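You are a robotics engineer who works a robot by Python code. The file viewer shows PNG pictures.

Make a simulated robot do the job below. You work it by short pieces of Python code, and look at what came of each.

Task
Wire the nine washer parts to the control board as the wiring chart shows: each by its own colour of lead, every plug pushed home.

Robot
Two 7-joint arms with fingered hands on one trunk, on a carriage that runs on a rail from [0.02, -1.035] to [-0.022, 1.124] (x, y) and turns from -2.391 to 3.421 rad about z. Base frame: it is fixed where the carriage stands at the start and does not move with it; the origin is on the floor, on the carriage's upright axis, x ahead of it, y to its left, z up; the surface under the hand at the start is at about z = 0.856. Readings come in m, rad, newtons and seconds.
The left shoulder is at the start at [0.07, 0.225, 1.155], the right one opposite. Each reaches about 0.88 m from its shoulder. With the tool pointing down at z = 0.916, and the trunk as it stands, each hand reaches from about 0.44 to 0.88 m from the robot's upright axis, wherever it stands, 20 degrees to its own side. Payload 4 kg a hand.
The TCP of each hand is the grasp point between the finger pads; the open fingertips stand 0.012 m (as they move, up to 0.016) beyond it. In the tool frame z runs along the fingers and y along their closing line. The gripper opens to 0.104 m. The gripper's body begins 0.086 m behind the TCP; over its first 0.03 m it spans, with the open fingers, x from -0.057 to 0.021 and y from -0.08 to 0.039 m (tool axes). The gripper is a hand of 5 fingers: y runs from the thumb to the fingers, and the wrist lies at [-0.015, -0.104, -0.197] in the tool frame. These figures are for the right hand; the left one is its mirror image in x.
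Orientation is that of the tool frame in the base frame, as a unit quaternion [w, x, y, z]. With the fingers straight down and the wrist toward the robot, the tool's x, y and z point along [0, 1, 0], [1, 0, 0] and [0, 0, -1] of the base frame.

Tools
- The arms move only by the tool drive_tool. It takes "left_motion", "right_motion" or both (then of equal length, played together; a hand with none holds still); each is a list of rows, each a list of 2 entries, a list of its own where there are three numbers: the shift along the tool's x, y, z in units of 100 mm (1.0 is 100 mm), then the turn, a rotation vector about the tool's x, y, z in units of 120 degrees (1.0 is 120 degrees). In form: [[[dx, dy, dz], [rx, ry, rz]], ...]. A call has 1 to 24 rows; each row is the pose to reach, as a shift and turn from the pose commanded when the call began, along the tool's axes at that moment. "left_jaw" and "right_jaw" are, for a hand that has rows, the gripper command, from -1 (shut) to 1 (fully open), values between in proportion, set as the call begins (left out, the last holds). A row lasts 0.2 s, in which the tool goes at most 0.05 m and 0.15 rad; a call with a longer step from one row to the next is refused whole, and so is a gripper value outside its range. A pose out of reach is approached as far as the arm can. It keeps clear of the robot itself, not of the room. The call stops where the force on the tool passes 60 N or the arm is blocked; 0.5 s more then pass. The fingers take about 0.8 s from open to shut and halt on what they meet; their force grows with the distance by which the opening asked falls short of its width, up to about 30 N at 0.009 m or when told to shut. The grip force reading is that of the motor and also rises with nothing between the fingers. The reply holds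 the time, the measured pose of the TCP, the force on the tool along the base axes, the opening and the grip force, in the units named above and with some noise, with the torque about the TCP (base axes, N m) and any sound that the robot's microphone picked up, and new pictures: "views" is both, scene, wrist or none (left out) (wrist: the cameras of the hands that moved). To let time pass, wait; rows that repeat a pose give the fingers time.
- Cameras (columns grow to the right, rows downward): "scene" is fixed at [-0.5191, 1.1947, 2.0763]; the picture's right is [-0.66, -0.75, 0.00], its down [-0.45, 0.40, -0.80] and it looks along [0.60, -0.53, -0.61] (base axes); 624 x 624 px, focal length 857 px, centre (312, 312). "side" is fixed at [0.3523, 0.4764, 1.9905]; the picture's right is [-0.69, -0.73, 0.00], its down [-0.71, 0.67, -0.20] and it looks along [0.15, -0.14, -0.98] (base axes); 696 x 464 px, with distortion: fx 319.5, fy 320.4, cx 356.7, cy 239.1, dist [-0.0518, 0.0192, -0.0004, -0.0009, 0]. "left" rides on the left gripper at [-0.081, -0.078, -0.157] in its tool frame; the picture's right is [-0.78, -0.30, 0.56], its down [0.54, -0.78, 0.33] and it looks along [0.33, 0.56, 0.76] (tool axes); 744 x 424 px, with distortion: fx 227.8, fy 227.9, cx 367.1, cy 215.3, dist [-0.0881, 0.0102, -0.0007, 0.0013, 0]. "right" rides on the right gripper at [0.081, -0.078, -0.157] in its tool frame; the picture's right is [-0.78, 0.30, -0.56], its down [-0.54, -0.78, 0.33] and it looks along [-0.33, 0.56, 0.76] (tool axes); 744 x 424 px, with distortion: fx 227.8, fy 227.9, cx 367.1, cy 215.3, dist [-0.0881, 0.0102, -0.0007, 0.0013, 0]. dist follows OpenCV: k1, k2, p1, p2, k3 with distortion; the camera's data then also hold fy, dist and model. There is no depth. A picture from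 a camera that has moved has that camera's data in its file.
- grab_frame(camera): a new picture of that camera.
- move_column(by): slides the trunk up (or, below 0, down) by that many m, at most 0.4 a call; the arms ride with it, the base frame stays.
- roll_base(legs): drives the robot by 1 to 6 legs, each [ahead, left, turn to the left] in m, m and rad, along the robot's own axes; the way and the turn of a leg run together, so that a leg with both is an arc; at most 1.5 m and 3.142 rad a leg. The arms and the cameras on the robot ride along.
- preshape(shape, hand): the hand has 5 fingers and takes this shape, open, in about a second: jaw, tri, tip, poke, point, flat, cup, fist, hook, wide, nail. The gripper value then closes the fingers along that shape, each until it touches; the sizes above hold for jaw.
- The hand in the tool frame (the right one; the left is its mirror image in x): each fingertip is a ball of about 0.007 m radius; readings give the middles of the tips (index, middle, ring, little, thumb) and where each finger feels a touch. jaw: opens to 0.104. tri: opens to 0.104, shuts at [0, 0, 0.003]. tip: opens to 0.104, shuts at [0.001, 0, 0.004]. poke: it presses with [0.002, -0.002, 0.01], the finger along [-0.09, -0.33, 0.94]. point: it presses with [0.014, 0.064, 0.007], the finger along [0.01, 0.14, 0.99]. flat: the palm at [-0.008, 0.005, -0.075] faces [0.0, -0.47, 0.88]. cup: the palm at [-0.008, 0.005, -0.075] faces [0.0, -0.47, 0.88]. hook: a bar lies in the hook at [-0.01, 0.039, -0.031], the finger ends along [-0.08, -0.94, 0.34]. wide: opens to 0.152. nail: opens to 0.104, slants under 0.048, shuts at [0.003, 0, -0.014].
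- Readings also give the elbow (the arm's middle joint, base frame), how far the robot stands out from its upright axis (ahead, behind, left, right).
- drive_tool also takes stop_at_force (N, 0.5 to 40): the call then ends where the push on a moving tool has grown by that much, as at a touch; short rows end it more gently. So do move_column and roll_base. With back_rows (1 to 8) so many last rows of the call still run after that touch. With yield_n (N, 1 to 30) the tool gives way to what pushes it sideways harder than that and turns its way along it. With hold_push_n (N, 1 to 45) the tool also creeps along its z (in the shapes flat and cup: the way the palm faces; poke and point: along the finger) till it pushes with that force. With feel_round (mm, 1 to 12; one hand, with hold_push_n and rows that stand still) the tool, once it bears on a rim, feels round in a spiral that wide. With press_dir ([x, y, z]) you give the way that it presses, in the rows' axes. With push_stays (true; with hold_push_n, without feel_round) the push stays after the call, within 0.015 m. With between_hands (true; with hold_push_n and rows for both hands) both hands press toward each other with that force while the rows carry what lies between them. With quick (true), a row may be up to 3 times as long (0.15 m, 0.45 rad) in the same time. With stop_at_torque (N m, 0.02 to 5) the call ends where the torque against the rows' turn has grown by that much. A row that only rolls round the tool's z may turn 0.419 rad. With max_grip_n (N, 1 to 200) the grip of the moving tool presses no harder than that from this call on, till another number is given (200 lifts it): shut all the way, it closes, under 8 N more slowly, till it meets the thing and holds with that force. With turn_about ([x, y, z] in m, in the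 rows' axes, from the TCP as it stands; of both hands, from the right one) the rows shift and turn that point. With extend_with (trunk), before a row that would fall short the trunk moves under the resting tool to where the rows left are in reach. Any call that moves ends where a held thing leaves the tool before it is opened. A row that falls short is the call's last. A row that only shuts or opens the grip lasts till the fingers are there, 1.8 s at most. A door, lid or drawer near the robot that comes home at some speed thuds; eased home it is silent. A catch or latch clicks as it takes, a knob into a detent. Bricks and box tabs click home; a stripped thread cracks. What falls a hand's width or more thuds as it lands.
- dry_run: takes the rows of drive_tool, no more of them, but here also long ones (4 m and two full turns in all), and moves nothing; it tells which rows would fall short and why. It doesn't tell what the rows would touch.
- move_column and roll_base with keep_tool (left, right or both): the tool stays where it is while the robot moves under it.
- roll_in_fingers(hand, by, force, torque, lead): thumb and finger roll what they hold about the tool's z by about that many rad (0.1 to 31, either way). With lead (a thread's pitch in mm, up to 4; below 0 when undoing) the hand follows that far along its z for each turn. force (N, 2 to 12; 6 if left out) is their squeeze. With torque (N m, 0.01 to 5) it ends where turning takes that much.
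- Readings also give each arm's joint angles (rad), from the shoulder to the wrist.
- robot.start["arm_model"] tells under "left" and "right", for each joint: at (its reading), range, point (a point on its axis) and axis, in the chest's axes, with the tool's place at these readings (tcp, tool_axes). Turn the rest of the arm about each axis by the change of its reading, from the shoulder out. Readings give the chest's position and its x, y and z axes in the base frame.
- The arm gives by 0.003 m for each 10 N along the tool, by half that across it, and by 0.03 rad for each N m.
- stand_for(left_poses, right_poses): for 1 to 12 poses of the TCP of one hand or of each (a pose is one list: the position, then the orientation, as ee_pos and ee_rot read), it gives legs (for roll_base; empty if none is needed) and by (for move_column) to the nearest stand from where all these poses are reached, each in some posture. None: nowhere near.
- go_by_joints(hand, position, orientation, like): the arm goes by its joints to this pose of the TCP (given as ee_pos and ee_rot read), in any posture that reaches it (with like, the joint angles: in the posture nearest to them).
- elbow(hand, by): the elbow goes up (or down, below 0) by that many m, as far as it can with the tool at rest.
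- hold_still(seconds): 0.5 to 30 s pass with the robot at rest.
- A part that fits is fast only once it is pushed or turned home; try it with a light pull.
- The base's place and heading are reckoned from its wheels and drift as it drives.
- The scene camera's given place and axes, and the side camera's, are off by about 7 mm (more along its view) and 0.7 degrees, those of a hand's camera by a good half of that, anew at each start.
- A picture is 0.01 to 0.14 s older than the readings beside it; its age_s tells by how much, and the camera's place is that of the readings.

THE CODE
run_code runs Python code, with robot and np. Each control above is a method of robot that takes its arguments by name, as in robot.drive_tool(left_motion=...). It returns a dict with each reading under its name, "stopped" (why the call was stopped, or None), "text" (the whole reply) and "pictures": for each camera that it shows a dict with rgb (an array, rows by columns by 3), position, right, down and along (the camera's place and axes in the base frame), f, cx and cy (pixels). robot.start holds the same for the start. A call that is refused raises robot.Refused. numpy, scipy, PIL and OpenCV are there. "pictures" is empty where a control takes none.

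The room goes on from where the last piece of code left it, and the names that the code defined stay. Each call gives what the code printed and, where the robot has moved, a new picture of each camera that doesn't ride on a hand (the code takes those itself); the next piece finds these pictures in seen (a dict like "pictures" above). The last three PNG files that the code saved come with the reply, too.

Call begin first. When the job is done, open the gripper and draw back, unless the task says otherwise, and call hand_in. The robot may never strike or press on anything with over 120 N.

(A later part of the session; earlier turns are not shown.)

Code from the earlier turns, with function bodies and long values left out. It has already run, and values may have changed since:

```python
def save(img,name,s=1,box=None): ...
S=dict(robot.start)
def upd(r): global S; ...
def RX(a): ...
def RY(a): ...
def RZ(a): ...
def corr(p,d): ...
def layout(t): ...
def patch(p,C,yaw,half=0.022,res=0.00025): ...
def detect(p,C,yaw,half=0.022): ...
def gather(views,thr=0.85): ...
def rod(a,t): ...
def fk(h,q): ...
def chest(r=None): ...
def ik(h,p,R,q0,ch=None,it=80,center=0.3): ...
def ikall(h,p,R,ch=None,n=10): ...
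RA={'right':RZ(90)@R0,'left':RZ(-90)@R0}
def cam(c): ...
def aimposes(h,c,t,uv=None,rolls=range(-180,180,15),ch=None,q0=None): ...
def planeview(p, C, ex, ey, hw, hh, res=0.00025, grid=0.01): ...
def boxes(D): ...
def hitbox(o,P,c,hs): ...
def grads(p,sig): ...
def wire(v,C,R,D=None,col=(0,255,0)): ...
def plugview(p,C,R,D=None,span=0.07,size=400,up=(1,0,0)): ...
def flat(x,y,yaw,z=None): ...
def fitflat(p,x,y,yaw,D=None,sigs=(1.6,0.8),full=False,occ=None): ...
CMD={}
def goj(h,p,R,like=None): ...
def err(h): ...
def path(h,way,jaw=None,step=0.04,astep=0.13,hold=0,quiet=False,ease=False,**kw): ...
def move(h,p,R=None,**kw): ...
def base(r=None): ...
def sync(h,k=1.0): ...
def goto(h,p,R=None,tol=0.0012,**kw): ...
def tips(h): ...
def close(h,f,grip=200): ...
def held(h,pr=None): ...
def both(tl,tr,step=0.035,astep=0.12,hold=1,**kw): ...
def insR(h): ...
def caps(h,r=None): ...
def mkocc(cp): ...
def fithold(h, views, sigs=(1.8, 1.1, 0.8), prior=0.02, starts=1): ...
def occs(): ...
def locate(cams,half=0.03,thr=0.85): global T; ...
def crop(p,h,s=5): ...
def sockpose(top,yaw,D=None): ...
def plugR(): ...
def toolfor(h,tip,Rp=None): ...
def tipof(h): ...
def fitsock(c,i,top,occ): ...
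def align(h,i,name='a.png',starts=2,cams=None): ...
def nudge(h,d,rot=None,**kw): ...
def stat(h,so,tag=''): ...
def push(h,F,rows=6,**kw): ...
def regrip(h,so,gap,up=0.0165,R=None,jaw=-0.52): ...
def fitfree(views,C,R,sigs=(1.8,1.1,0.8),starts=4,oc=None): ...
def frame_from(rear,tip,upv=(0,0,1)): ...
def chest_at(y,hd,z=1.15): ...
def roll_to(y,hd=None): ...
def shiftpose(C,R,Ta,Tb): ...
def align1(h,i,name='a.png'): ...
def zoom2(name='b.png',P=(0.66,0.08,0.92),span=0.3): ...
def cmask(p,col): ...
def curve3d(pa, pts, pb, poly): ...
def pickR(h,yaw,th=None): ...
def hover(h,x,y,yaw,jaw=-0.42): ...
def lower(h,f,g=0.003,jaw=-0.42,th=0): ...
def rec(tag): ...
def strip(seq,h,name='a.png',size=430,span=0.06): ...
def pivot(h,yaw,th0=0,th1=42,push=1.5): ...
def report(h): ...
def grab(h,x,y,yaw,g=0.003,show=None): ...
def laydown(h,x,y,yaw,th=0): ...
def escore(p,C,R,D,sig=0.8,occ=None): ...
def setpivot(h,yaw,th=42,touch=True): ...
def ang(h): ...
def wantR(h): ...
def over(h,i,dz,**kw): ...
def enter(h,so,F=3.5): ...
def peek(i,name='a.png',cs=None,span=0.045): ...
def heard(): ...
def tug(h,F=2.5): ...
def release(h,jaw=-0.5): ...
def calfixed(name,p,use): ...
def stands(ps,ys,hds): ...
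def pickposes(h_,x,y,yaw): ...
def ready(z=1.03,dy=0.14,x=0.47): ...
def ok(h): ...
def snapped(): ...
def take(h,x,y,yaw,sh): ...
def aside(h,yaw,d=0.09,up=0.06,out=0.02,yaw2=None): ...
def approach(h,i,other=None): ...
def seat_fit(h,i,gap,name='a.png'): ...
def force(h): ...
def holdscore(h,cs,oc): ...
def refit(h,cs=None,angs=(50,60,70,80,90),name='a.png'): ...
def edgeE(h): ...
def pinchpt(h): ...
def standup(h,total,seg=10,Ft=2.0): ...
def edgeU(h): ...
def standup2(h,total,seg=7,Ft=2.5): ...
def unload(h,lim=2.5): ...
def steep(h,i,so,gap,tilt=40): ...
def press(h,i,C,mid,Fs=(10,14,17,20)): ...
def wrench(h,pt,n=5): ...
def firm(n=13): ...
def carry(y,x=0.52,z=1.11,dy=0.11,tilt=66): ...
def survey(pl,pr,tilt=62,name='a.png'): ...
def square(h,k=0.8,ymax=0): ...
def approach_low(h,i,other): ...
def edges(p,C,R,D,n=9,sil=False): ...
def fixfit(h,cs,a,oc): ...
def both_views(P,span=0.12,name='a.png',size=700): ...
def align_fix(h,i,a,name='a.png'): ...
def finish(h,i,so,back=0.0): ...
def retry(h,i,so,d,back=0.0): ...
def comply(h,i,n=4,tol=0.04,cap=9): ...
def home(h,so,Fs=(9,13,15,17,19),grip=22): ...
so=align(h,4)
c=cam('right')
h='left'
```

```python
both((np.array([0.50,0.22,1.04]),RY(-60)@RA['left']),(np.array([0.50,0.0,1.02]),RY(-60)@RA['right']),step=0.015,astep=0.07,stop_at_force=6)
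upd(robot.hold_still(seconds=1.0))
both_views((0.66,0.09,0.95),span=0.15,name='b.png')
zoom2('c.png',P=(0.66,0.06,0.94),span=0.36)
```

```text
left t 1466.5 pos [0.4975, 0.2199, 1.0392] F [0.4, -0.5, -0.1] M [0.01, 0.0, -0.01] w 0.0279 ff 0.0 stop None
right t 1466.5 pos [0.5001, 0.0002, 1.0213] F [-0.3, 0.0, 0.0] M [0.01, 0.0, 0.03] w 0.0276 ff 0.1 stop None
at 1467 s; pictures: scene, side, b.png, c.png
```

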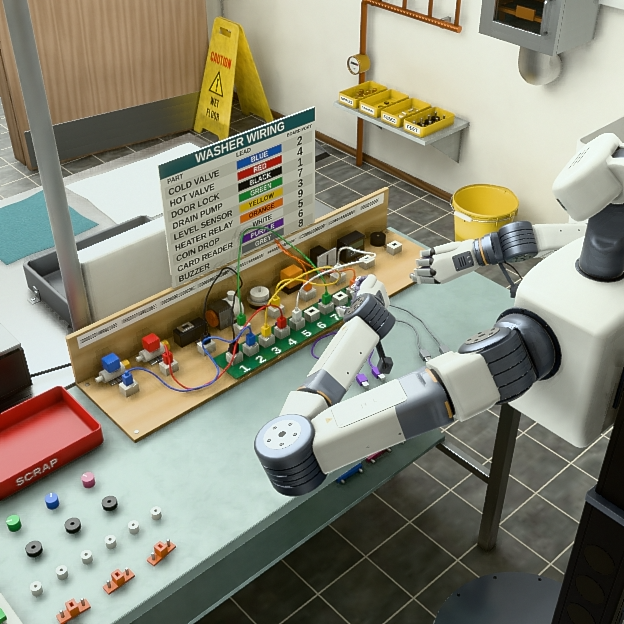

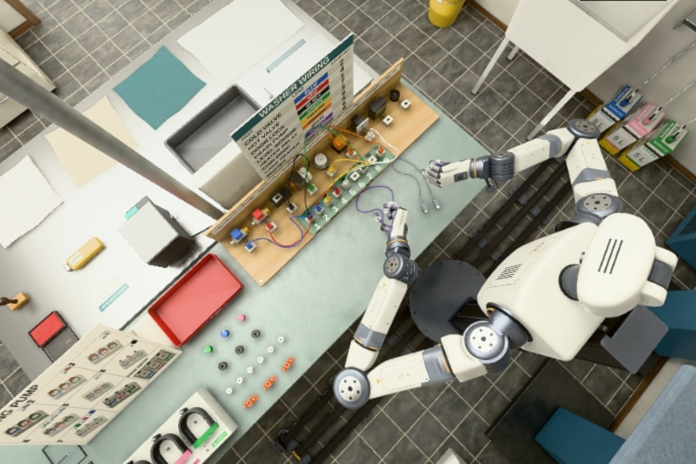

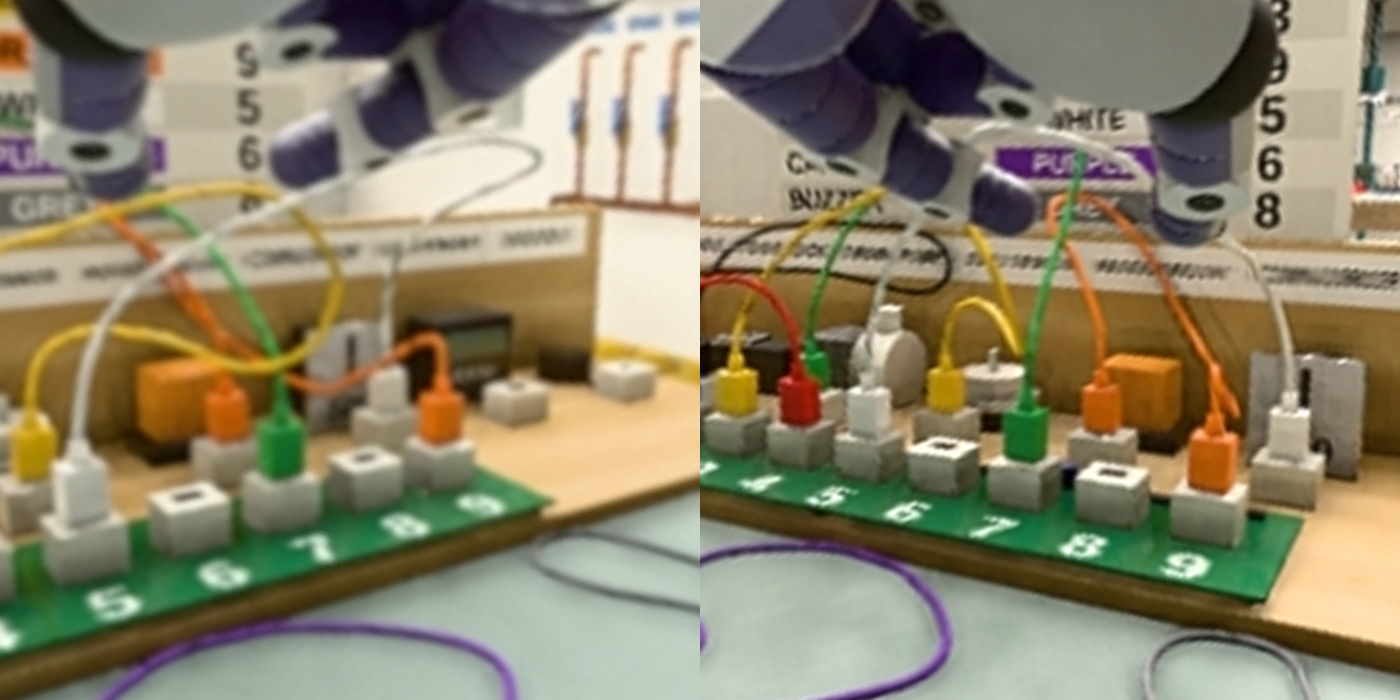

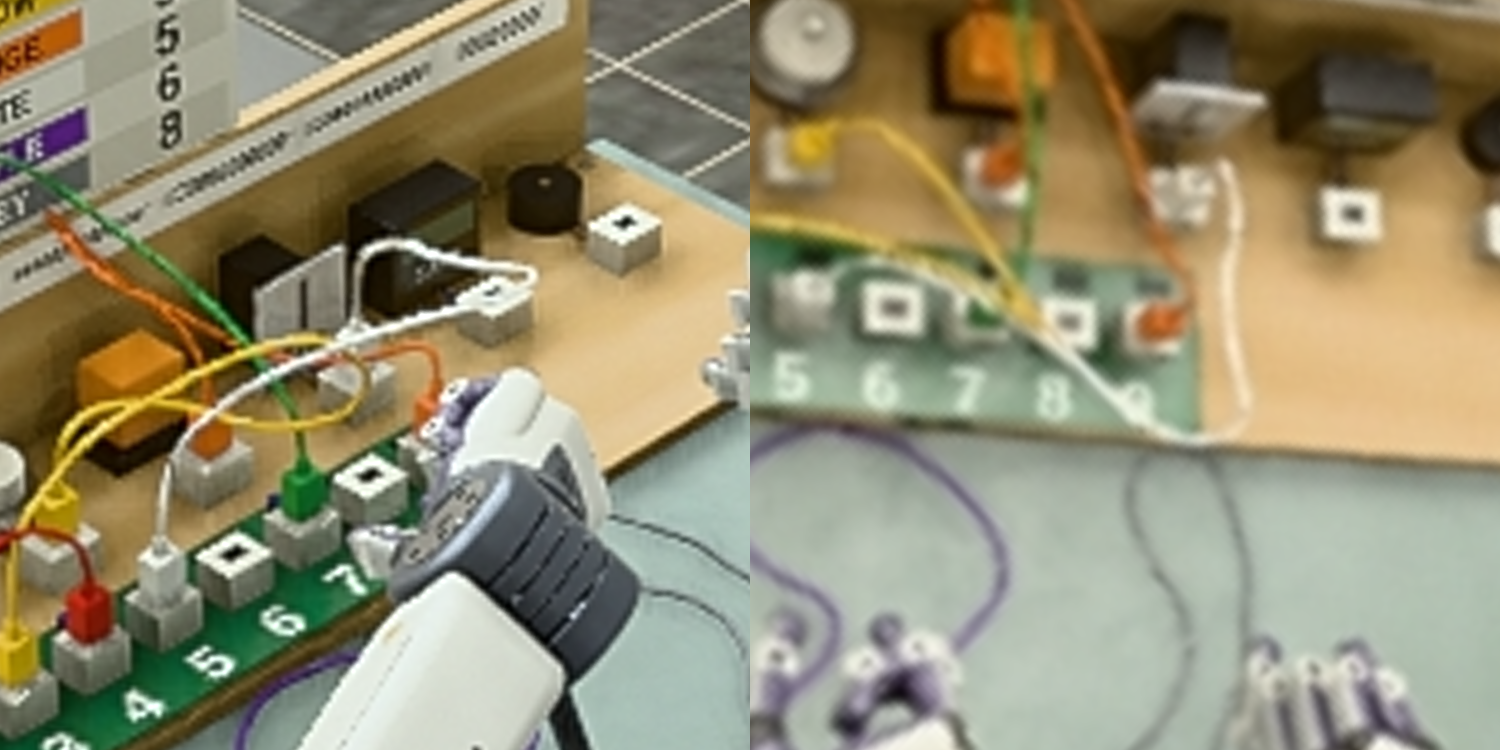

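```python
both((np.array([0.47,0.24,1.07]),RY(-45)@RA['left']),(np.array([0.47,-0.04,1.07]),RY(-45)@RA['right']),step=0.02,astep=0.09,stop_at_force=6)
ready(z=1.05)
PL=(0.463,0.210,-12); PR=(0.459,0.166,-10)
print(stands(pickposes('left',*PL)+pickposes('right',*PR),np.arange(0.1,0.36,0.04),(-25,-15,-8,0,8)))
```

```text
left t 1470.8 pos [0.4704, 0.2382, 1.0698] F [0.8, -0.5, -0.8] M [-0.01, 0.01, 0.04] w 0.0279 ff 0.1 stop None
right t 1470.8 pos [0.4707, -0.0384, 1.0709] F [-0.5, 0.0, -0.2] M [0.0, 0.04, 0.02] w 0.0276 ff 0.1 stop None
left t 1473.0 pos [0.4626, 0.2479, 1.0484] F [-0.2, -0.3, -0.4] M [0.01, -0.04, -0.04] w 0.0314 ff 0.0 stop None
right t 1473.0 pos [0.4706, -0.0338, 1.0494] F [-0.6, 0.0, 0.2] M [0.02, 0.0, 0.0] w 0.0302 ff 0.0 stop None
[(0.42, 0.22, -15), (0.41, 0.18, -15), (0.4, 0.3, -8), (0.4, 0.26, -15), (0.39, 0.26, -8)]
at 1473 s; pictures: scene, side
```

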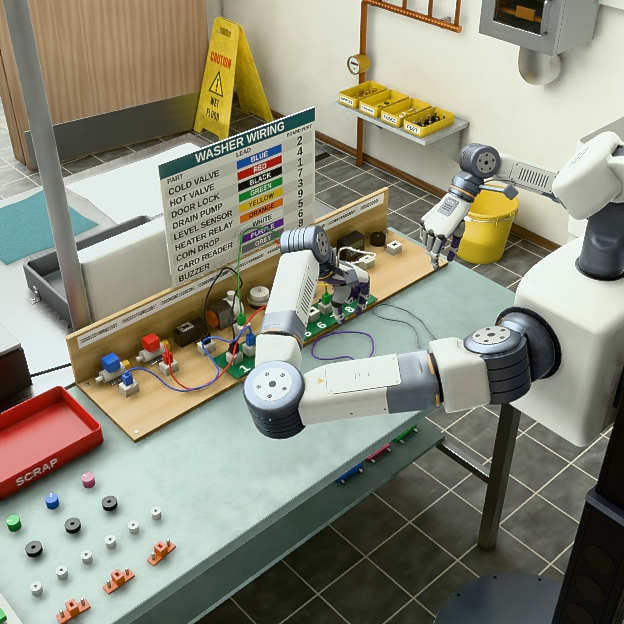

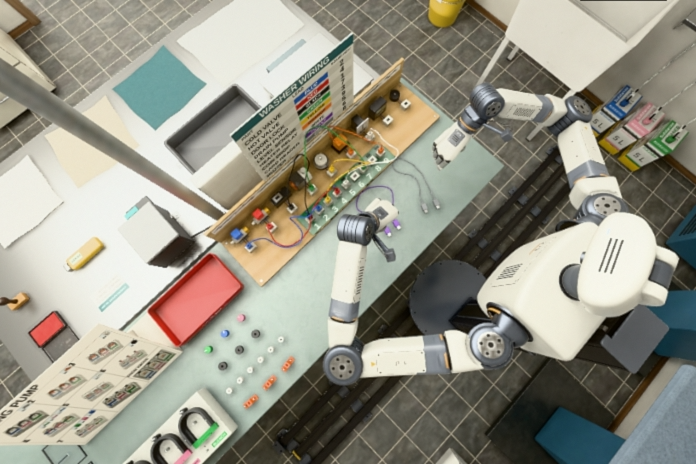

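```python
roll_to(0.25,-12); ready(z=1.0,dy=0.11,x=0.45)
cs=[cam('left'),cam('right')]; oc=occs(); ims=[]
for P in (PL,PR):
    for c in cs:
        f=fitflat(c,*P,sigs=(2.5,1.6,0.8),occ=oc); print(np.round(f,4)); ims.append(plugview(c,*flat(*f[:3]),size=400))
save(np.vstack([np.hstack(ims[:2]),np.hstack(ims[2:])]),'a.png')
save(np.vstack([c['rgb'] for c in cs]),'b.png')
```

```text
base [-0.0051  0.243  -0.221 ] None
left t 1477.0 pos [0.4605, 0.2493, 0.9986] F [0.0, -0.8, 0.7] M [0.01, 0.0, 0.01] w 0.0314 ff 0.0 stop None
right t 1477.0 pos [0.4074, 0.0364, 0.9979] F [0.4, 1.0, 0.5] M [0.02, 0.01, 0.03] w 0.0305 ff 0.1 stop None
[  0.4612   0.2078 -16.1686   2.7382]
[  0.4608   0.2106 -13.1325   2.9181]
[  0.4561   0.1653 -11.807    2.7471]
[  0.4559   0.1679 -12.5263   3.0045]
at 1477 s; pictures: scene, side, a.png, b.png
```

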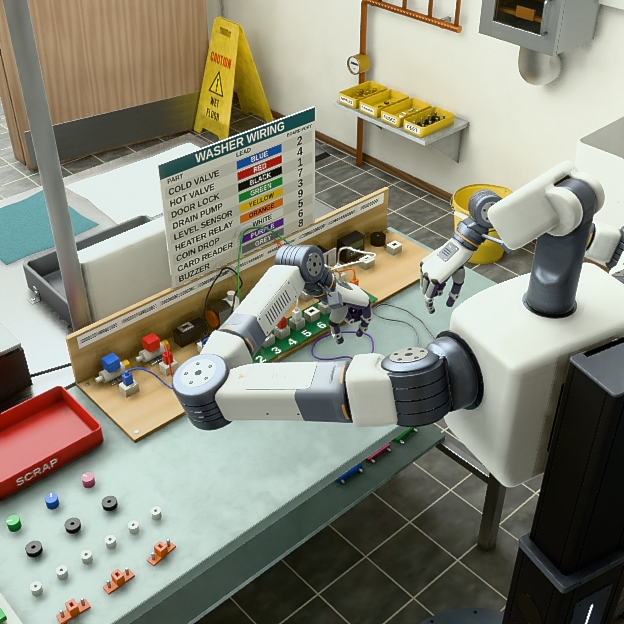

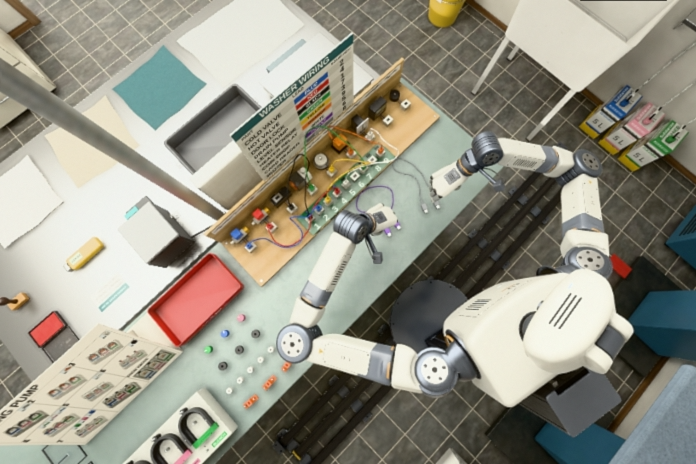

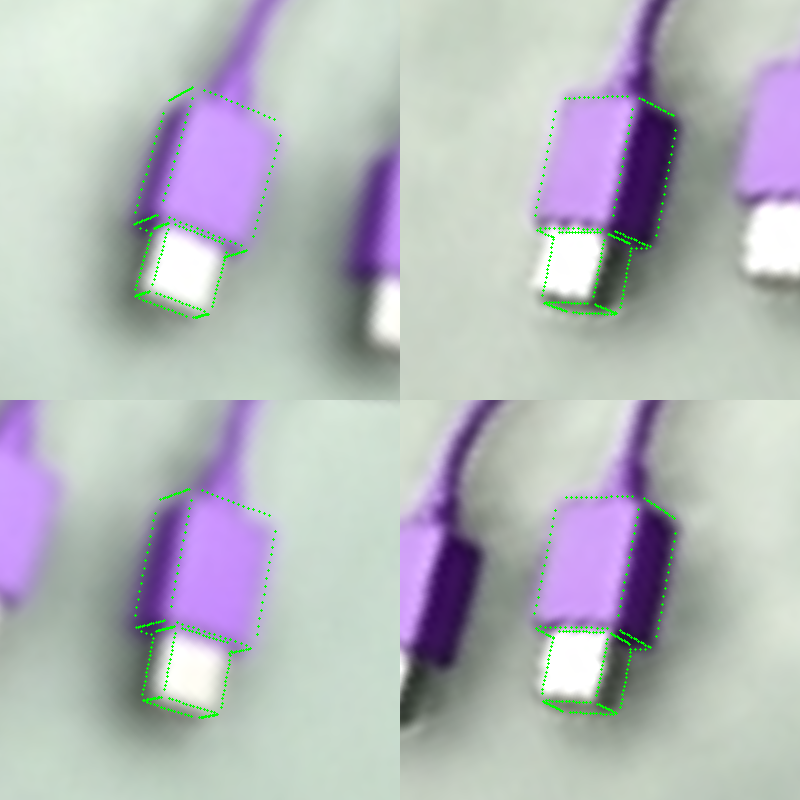

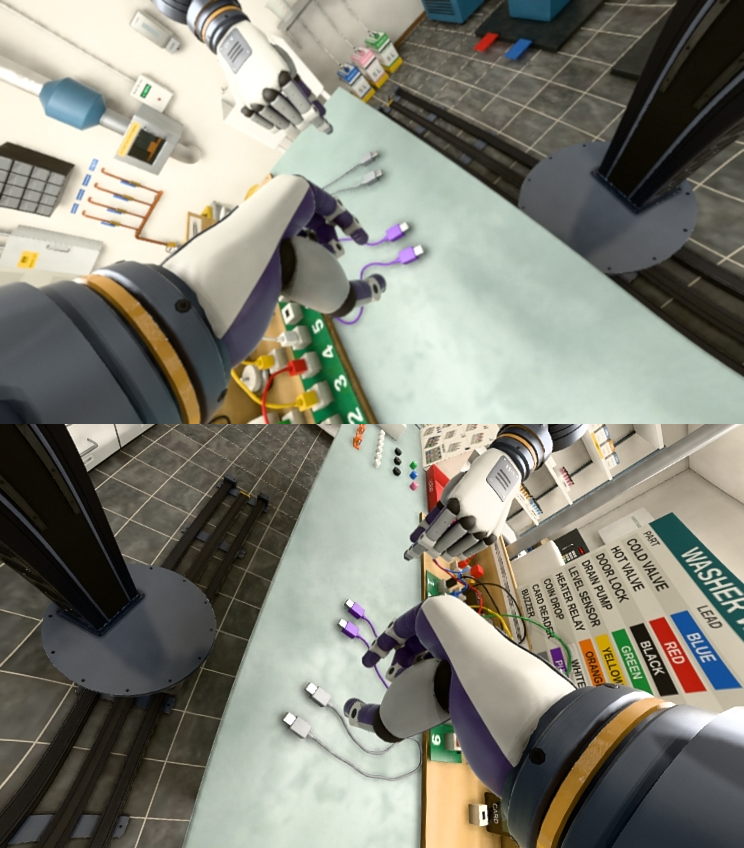

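```python
sh=[]
f=take('left',0.461,0.2085,-14.5,sh)
if f is not None: print(aside('left',f[2],d=0.085,out=0.03))
save(np.hstack(sh),'a.png')
```

```text
fit [  0.4608   0.2112 -17.2862   2.4237]
lowered: xy err [ 0.6 -0.2] z 0.8633 [[-0.0039, 0.0247, 0.0133], None, None, None, None]
closed 0.013 5.9 [[-0.0005, 0.0085, 0.0057], None, None, None, [0.0004, -0.0107, 0.0027]]
left held 0.013 5.9 [[-0.0005, 0.0085, 0.0057], None, None, None, [0.0004, -0.0107, 0.0027]]
pivoted, z 0.8621 [[-0.0009, 0.0078, 0.0023], None, None, None, [0.0001, -0.0098, 0.0031]]
left moved mm [-0.8 -1.8  0.5] deg [-1.  -3.2 -2.7] score 3.87
left angle to tool z 58.7 contacts in plug frame [[-2.8, 10.3, 0.8], [-3.7, -7.6, 1.2]] ff 9.7
left held 0.0098 9.7 [[-0.0008, 0.0077, 0.0037], None, None, None, [0.0002, -0.0101, 0.0021]]
left held 0.0099 10.2 [[-0.0006, 0.0079, 0.0038], None, None, None, [-0.0005, -0.0107, 0.0034]]
True
at 1492 s; pictures: scene, side, a.png
```

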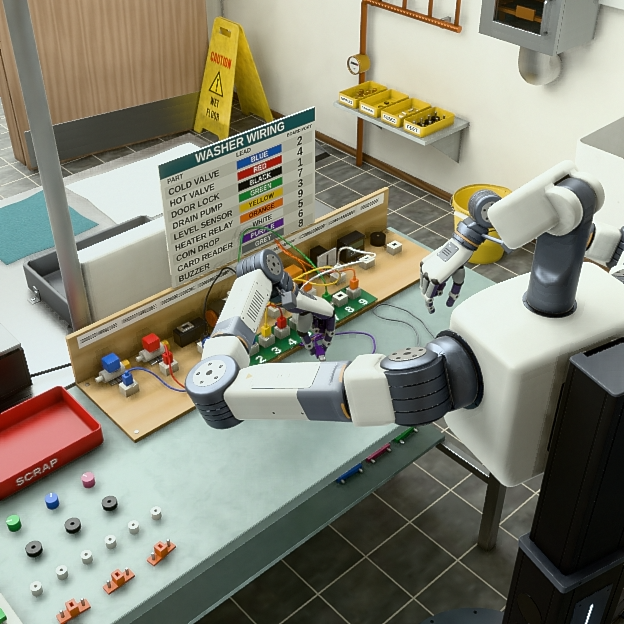

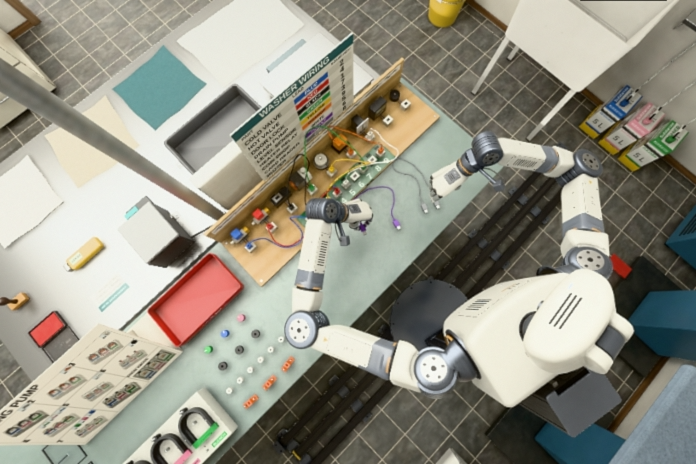

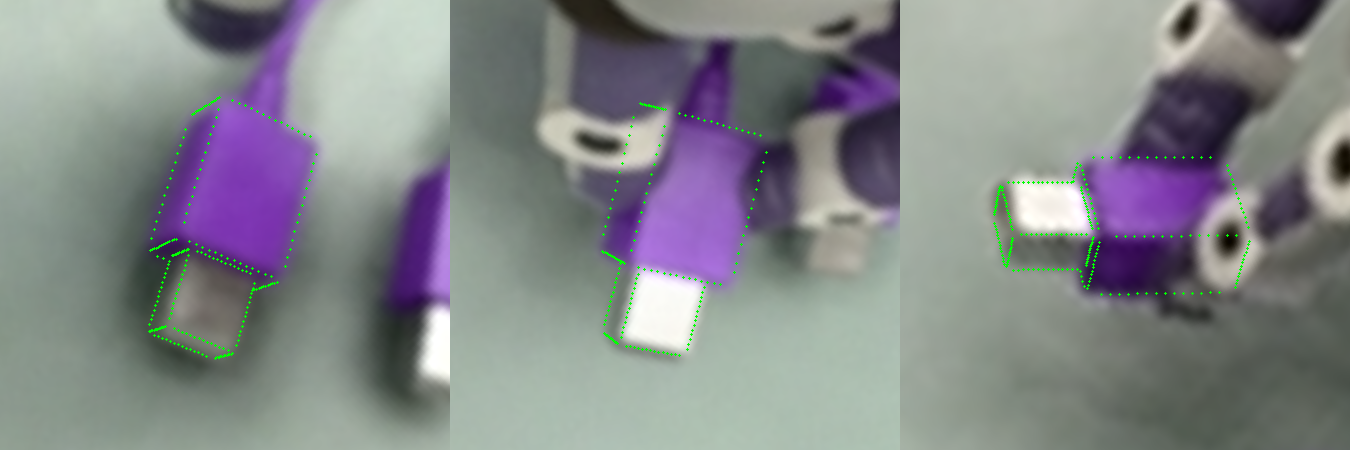

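```python
sh=[]
c=cam('right'); f0=fitflat(c,0.456,0.167,-12,sigs=(2.5,1.6,0.8),occ=occs()); print(np.round(f0,4))
f2=take('right',f0[0],f0[1],f0[2],sh)
save(np.hstack(sh),'a.png'); ok('left')
```

```text
[  0.4563   0.1672 -13.7546   3.028 ]
fit [  0.4557   0.1666 -16.1212   2.489 ]
lowered: xy err [-0.1 -0.1] z 0.8641 [[0.0033, 0.0238, 0.0115], None, None, None, None]
closed 0.0136 5.9 [[0.0015, 0.009, 0.0049], None, None, None, [0.0004, -0.0107, 0.0031]]
right held 0.0136 5.9 [[0.0015, 0.009, 0.0049], None, None, None, [0.0004, -0.0107, 0.0031]]
pivoted, z 0.8629 [[0.0009, 0.0077, 0.0043], None, None, None, [-0.0001, -0.0089, 0.0026]]
right moved mm [-1.2 -0.4  0.5] deg [  4.5 -11.    2.7] score 4.05
right angle to tool z 65.9 contacts in plug frame [[-3.6, -9.3, 2.2], [-2.7, 9.0, 1.4]] ff 9.7
right held 0.0122 9.7 [[-0.0002, 0.0093, 0.0033], None, None, None, [0.0002, -0.009, 0.0027]]
left held 0.0106 10.0 [[-0.0016, 0.0084, 0.0038], None, None, None, [-0.0008, -0.0099, 0.002]]
at 1506 s; pictures: scene, side, a.png
```

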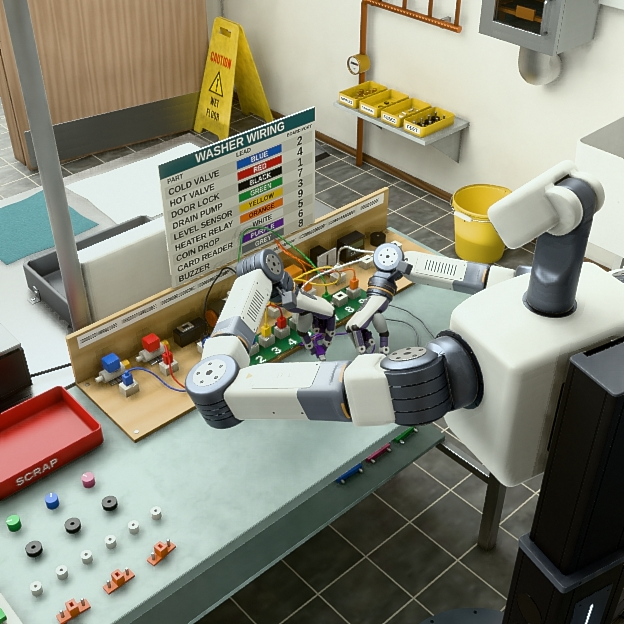

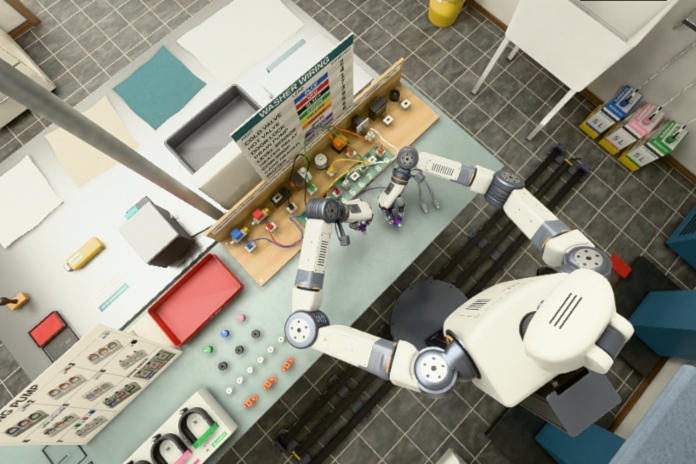

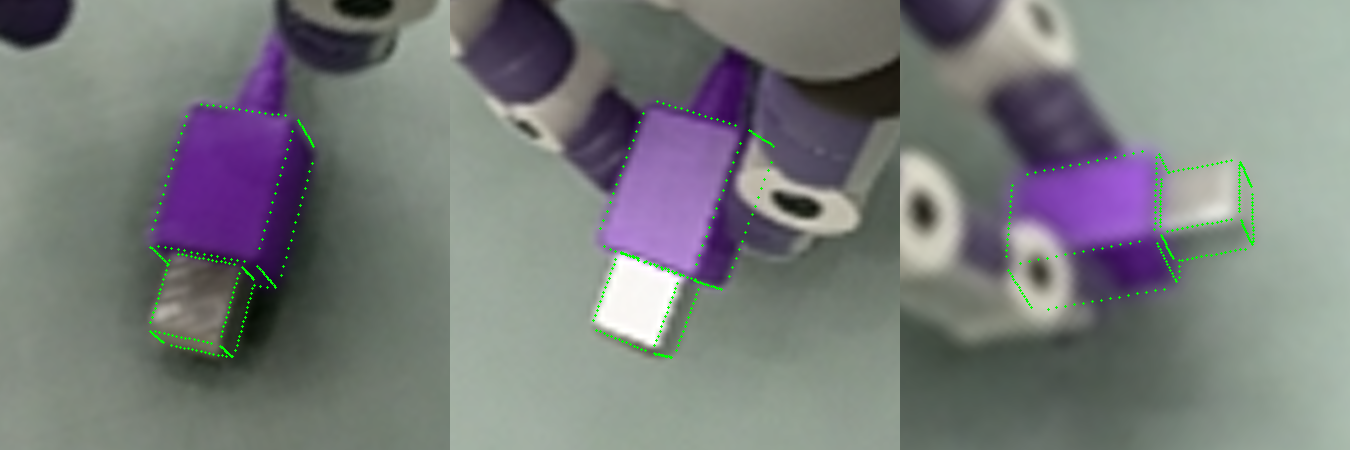

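```python
firm(12)
h='right'; move(h,CMD[h][0]+[0.005,-0.015,0.06],pickR(h,f2[2],10),step=0.012,quiet=True)
print(CMD['left'][0],CMD['right'][0])
both((np.array([0.475,0.27,1.06]),pickR('left',-12,-20)),(np.array([0.44,0.105,1.06]),pickR('right',-12,-20)),step=0.015,astep=0.08,stop_at_force=6)
ok('left'); ok('right')
zoom2('c.png',P=(0.58,0.16,0.98),span=0.45)
```

```text
[0.5194 0.2791 0.9448] [0.4666 0.151  0.946 ]
left t 1514.2 pos [0.476, 0.2699, 1.0606] F [0.1, -1.1, -0.3] M [0.03, 0.04, 0.03] w 0.009 ff 11.9 stop None
right t 1514.2 pos [0.4407, 0.1038, 1.0615] F [0.4, -0.2, -0.1] M [0.03, 0.04, -0.01] w 0.0114 ff 12.2 stop None
   > left_touch: [[-0.0015, 0.0069, 0.003], -, -, -, [-0.0018, -0.0107, 0.0028]]
   > right_touch: [[0.0012, 0.0093, 0.0038], -, -, -, [0.0007, -0.0092, 0.0026]]
left held 0.009 11.9 [[-0.0015, 0.0069, 0.003], None, None, None, [-0.0018, -0.0107, 0.0028]]
right held 0.0114 12.2 [[0.0012, 0.0093, 0.0038], None, None, None, [0.0007, -0.0092, 0.0026]]
at 1514 s; pictures: scene, side, c.png
```

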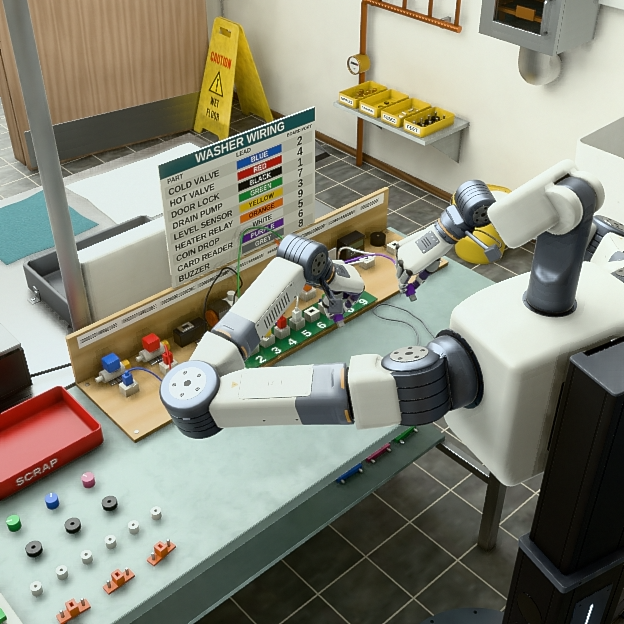

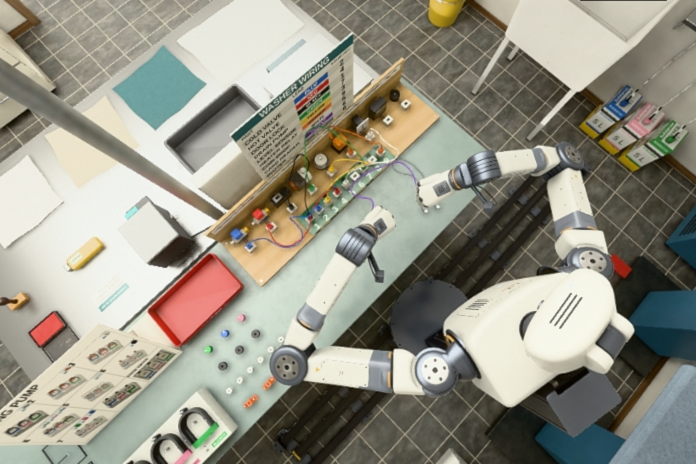

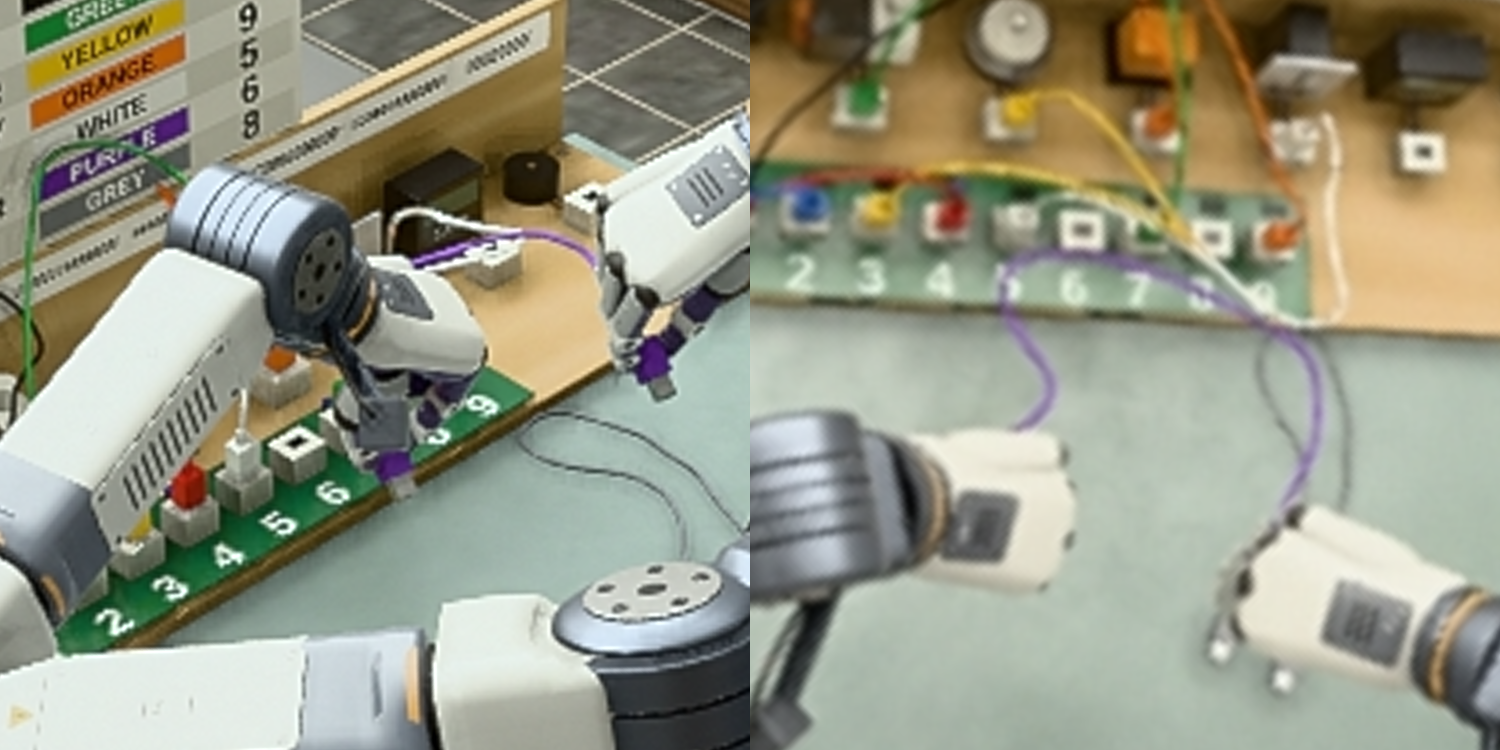

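```python
print(carry(0.02,dy=0.10,tilt=64))
survey(np.array([0.565,0.075,1.06]),np.array([0.59,-0.105,1.04]),tilt=60)
zoom2('c.png',P=(0.66,0.0,1.0),span=0.45)
```

```text
left t 1516.8 pos [0.5239, 0.2289, 1.1101] F [0.3, 0.9, -0.9] M [0.01, 0.01, -0.03] w 0.0091 ff 12.0 stop None
right t 1516.8 pos [0.4803, 0.0327, 1.1099] F [-0.2, -0.5, -0.8] M [-0.01, 0.02, -0.01] w 0.0114 ff 12.7 stop None
   > left_touch: [[-0.001, 0.0065, 0.0026], -, -, -, [-0.0006, -0.0102, 0.0034]]
   > right_touch: [[0.0006, 0.0085, 0.0044], -, -, -, [0.0012, -0.0086, 0.0036]]
left held 0.0091 12.0 [[-0.001, 0.0065, 0.0026], None, None, None, [-0.0006, -0.0102, 0.0034]]
right held 0.0114 12.7 [[0.0006, 0.0085, 0.0044], None, None, None, [0.0012, -0.0086, 0.0036]]
base [-0.0039  0.2453 -0.    ] None
   > left_touch: [[-0.0012, 0.0086, 0.0043], -, -, -, [-0.0004, -0.0101, 0.0029]]
   > right_touch: [[0.0016, 0.0095, 0.0033], -, -, -, [0.0016, -0.0093, 0.0027]]
base [-0.0022  0.0213  0.003 ] None
   > left_touch: [[-0.0003, 0.0076, 0.0042], -, -, -, [-0.0012, -0.01, 0.0025]]
   > right_touch: [[0.0019, 0.0092, 0.0045], -, -, -, [0.0012, -0.0089, 0.0029]]
left held 0.0089 11.4 [[-0.0012, 0.0076, 0.0044], None, None, None, [-0.0001, -0.0096, 0.0023]]
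right held 0.0114 12.4 [[0.0006, 0.0092, 0.0038], None, None, None, [0.0005, -0.009, 0.0035]]
True
left t 1523.7 pos [0.5627, 0.0739, 1.0591] F [-0.2, 0.2, 1.2] M [0.02, -0.03, 0.0] w 0.0089 ff 12.3 stop None
right t 1523.7 pos [0.5911, -0.1056, 1.0395] F [0.6, 0.4, -0.1] M [0.01, 0.0, -0.01] w 0.0114 ff 12.1 stop None
   > left_touch: [[-0.0007, 0.0073, 0.0038], -, -, -, [-0.0015, -0.0097, 0.0027]]
   > right_touch: [[0.0014, 0.0088, 0.0044], -, -, -, [0.0006, -0.0087, 0.0035]]
Traceback (most recent call last):
  File "code198", line 2, in <module>
    survey(np.array([0.565,0.075,1.06]),np.array([0.59,-0.105,1.04]),tilt=60)
    ~~~~~~^^^^^^^^^^^^^^^^^^^^^^^^^^^^^^^^^^^^^^^^^^^^^^^^^^^^^^^^^^^^^^^^^^^
  File "code150", line 9, in survey
    cs=[cam('left'),cam('right')]; locate(cs); oc=occs(); ims=[]
                                   ~~~~~~^^^^
  File "code27", line 41, in locate
    d=detect(c,X[i],T[3],half if it==0 else 0.02)
  File "code8", line 35, in detect
    a=-((i+di)-(m.shape[0]-1)/2)*res; b=-((j+dj)-(m.shape[1]-1)/2)*res
      ~~~~~~~~~~~~~~~~~~~~~~~~~~^~~~
TypeError: unsupported operand type(s) for *: 'float' and 'dict'
at 1524 s; pictures: scene, side
```

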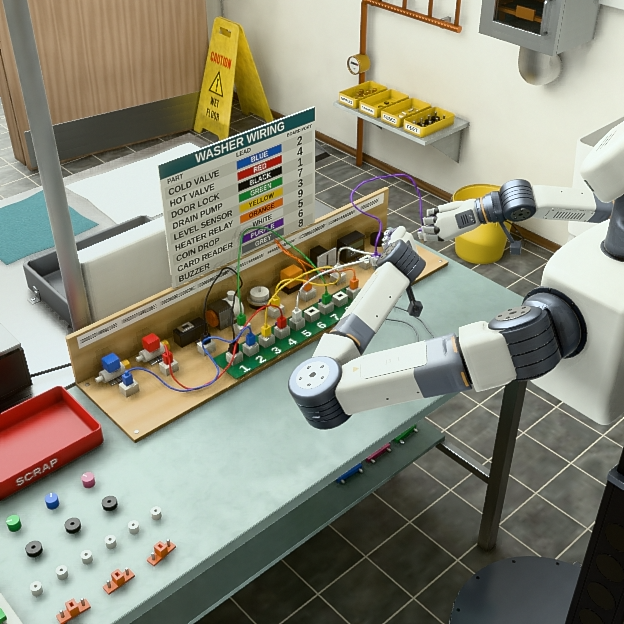

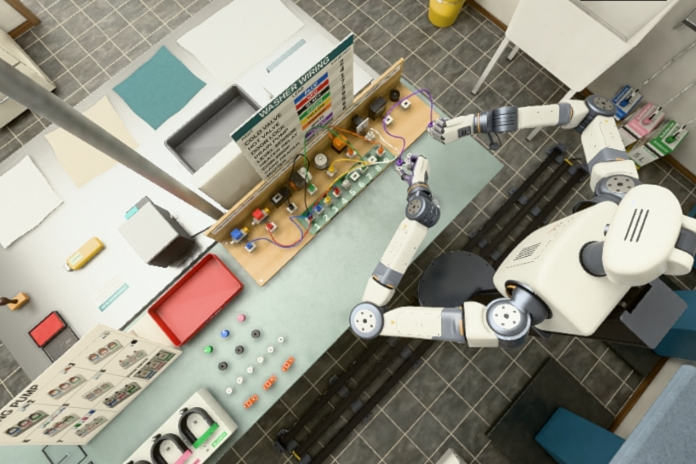

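```python
res=0.00025
survey(np.array([0.565,0.075,1.06]),np.array([0.59,-0.105,1.04]),tilt=60)
zoom2('c.png',P=(0.66,0.0,1.0),span=0.45)
```

```text
left t 1524.5 pos [0.5654, 0.0743, 1.06] F [0.3, 0.1, 0.6] M [0.0, 0.01, -0.03] w 0.0089 ff 11.8 stop None
right t 1524.5 pos [0.5911, -0.1058, 1.0396] F [-0.2, 0.7, 0.0] M [-0.01, -0.02, -0.03] w 0.0114 ff 11.8 stop None
   > left_touch: [[-0.0009, 0.0088, 0.0043], -, -, -, [-0.0015, -0.0101, 0.0025]]
   > right_touch: [[0.0007, 0.0097, 0.0045], -, -, -, [0.0005, -0.0093, 0.0032]]
board [0.6817 0.2034 0.8894 0.0271] [(0, [5, 7], [0.0, 0.2]), (1, [7, 16, 17], [-0.5, 0.0])]
left held 0.0089 11.8 [[-0.0009, 0.0088, 0.0043], None, None, None, [-0.0015, -0.0101, 0.0025]]
left moved mm [ 0.  -2.6  0.4] deg [-1.6  7.8  6.9] score 2.6
left moved mm [-0.3 -2.2  0. ] deg [-0.8  1.6 -1.4] score 3.13
left moved mm [-0.7 -2.2 -1.2] deg [-2.8 15.  -2.3] score 2.97
left angle to tool z 66.4 contacts in plug frame [[-3.9, 11.6, 0.6], [-3.6, -7.3, 2.2]] ff 11.8
right held 0.0114 11.8 [[0.0007, 0.0097, 0.0045], None, None, None, [0.0005, -0.0093, 0.0032]]
right moved mm [-0.9 -0.8  2.5] deg [ 0.3 -8.6  1.2] score 3.74
right moved mm [-0.8 -0.6  2.1] deg [ 2.5 -0.2 -1.6] score 3.9
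right moved mm [-0.3 -1.1 -0.2] deg [-0.2  5.  -0.4] score 3.25
right angle to tool z 68.2 contacts in plug frame [[-2.6, -9.0, -0.8], [-3.8, 10.0, -0.5]] ff 11.8
at 1525 s; pictures: scene, side, t.png, a.png, c.png
```

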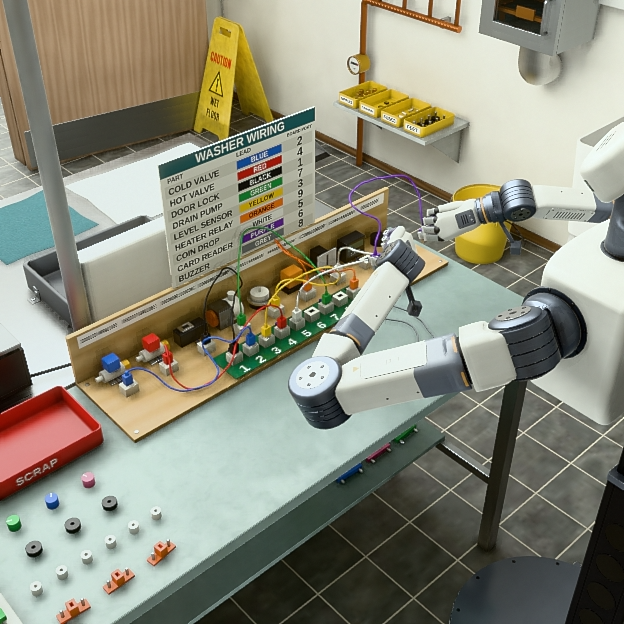

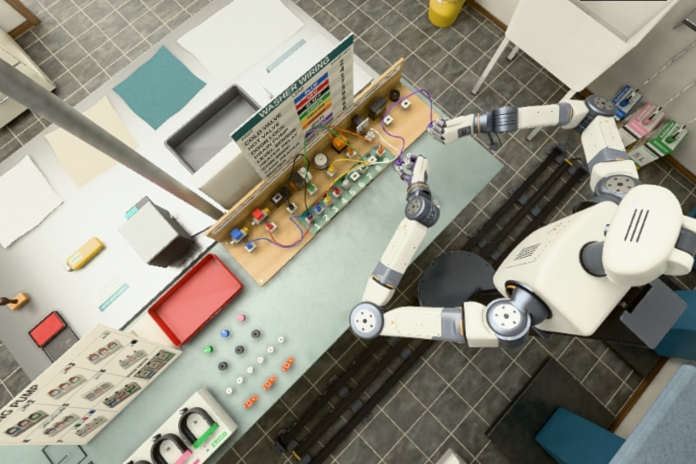

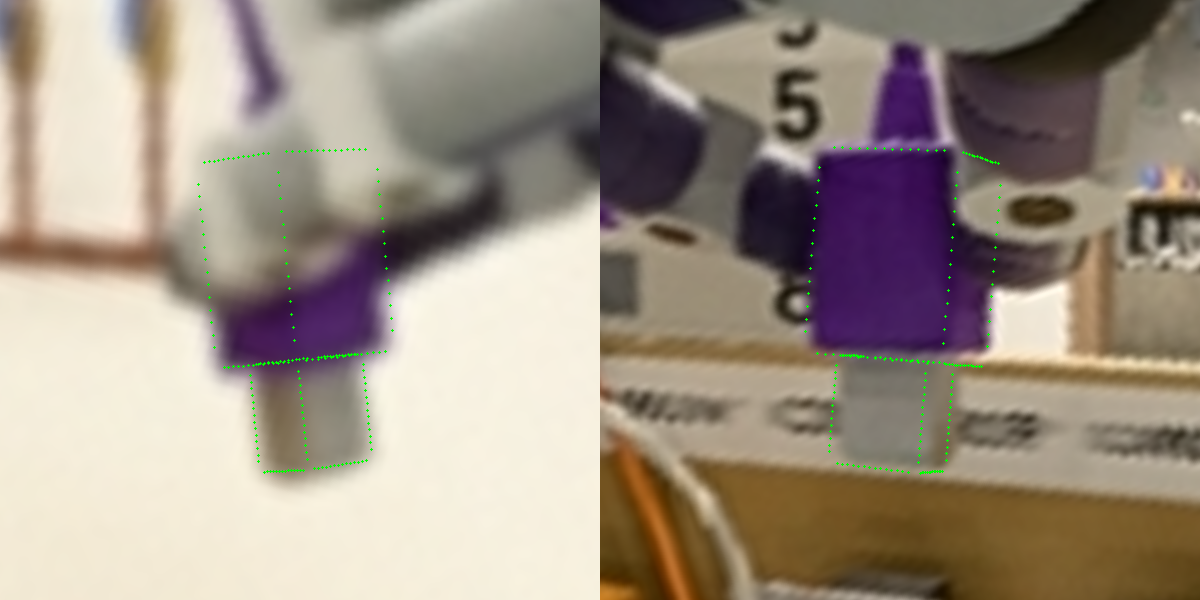

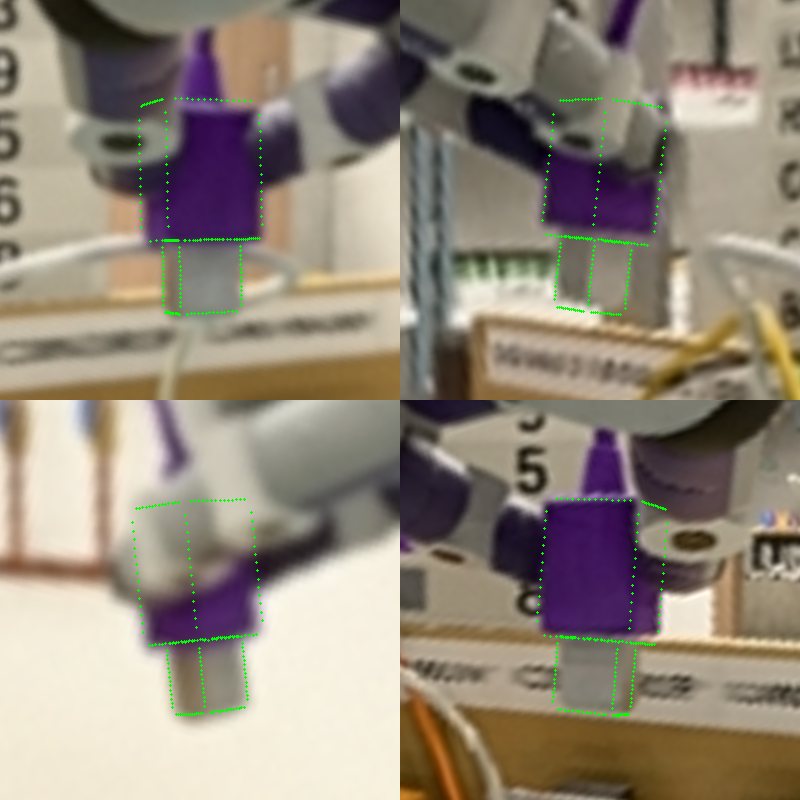

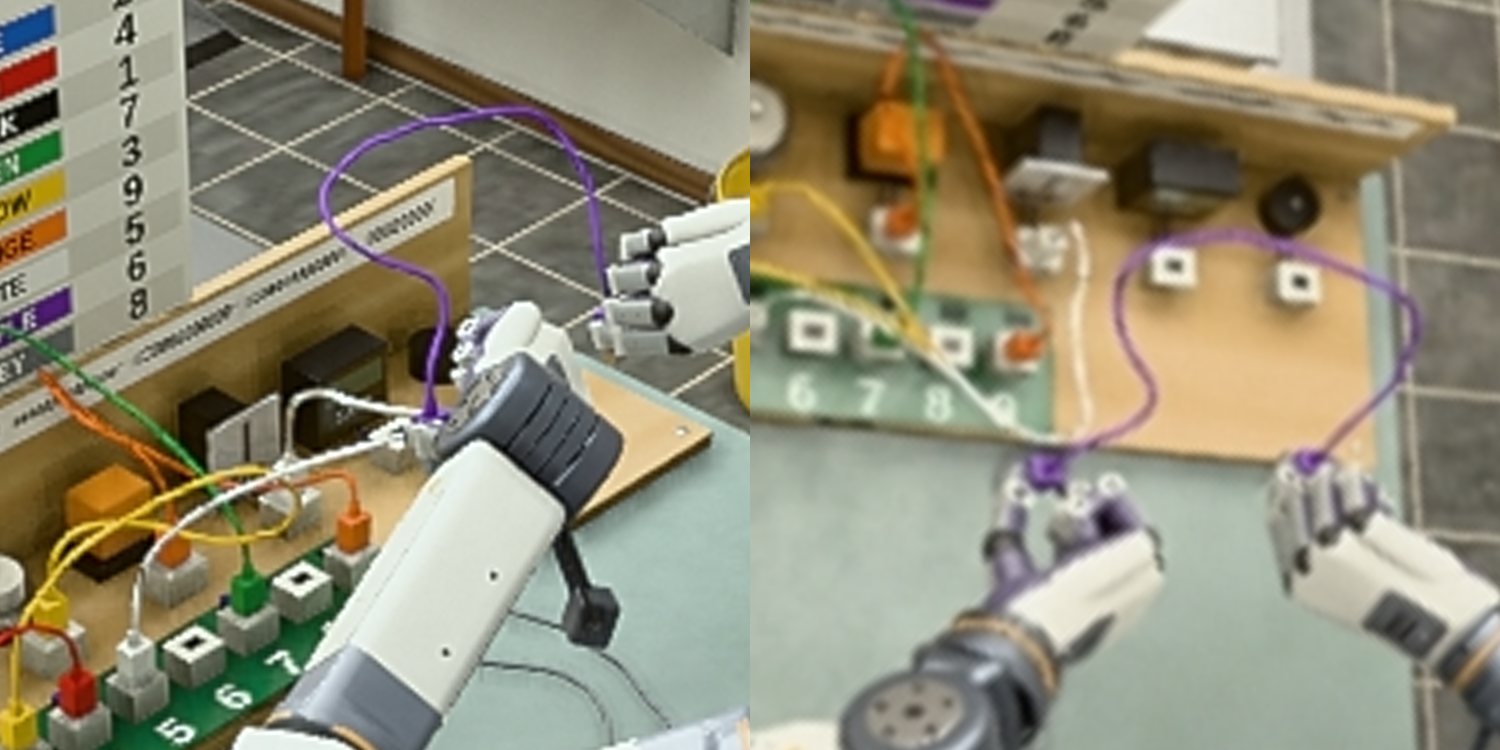

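```python
move('left',np.array([0.565,0.04,1.04]),RZ(-8)@RY(-54)@RA['left'],step=0.012,astep=0.07,quiet=True,stop_at_force=5)
so=approach('right',16,np.array([0.575,0.03,1.03]))
ok('left')
```

```text
left t 1534.2 pos [0.5758, 0.031, 1.0301] F [-0.1, 0.4, 0.1] M [-0.01, 0.02, 0.0] w 0.0094 ff 12.4 stop None
right t 1534.2 pos [0.7439, -0.0954, 0.9547] F [0.0, 0.6, -0.3] M [0.01, 0.03, 0.01] w 0.0114 ff 11.9 stop None
   > left_touch: [[-0.0017, 0.0077, 0.0038], -, -, -, [-0.0008, -0.0096, 0.0026]]
   > right_touch: [[0.001, 0.0088, 0.004], -, -, -, [0.0011, -0.0088, 0.0036]]
right held 0.0114 11.6 [[0.001, 0.0105, 0.0045], None, None, None, [0.0014, -0.0084, 0.0025]]
socket seen off by [ 2.3 -2.3]; socket seen off by [0.1 1.2]; right moved mm [ 0.2  0.9 -2.3] deg [1.5 1.3 2.8] score 2.68
socket-layout [-2.8 -1.   0.1] [0.9 2. ] tip-socket [ 6.2 -0.4  6.9] rot [-3.2  1.7 -1.2]
right angle to tool z 67.0 contacts in plug frame [[-3.0, -10.6, 1.9], [-3.0, 8.4, 2.6]] ff 11.6
left held 0.0094 11.6 [[-0.0021, 0.0075, 0.0043], None, None, None, [-0.0019, -0.0102, 0.0028]]
at 1538 s; pictures: scene, side, a.png
```

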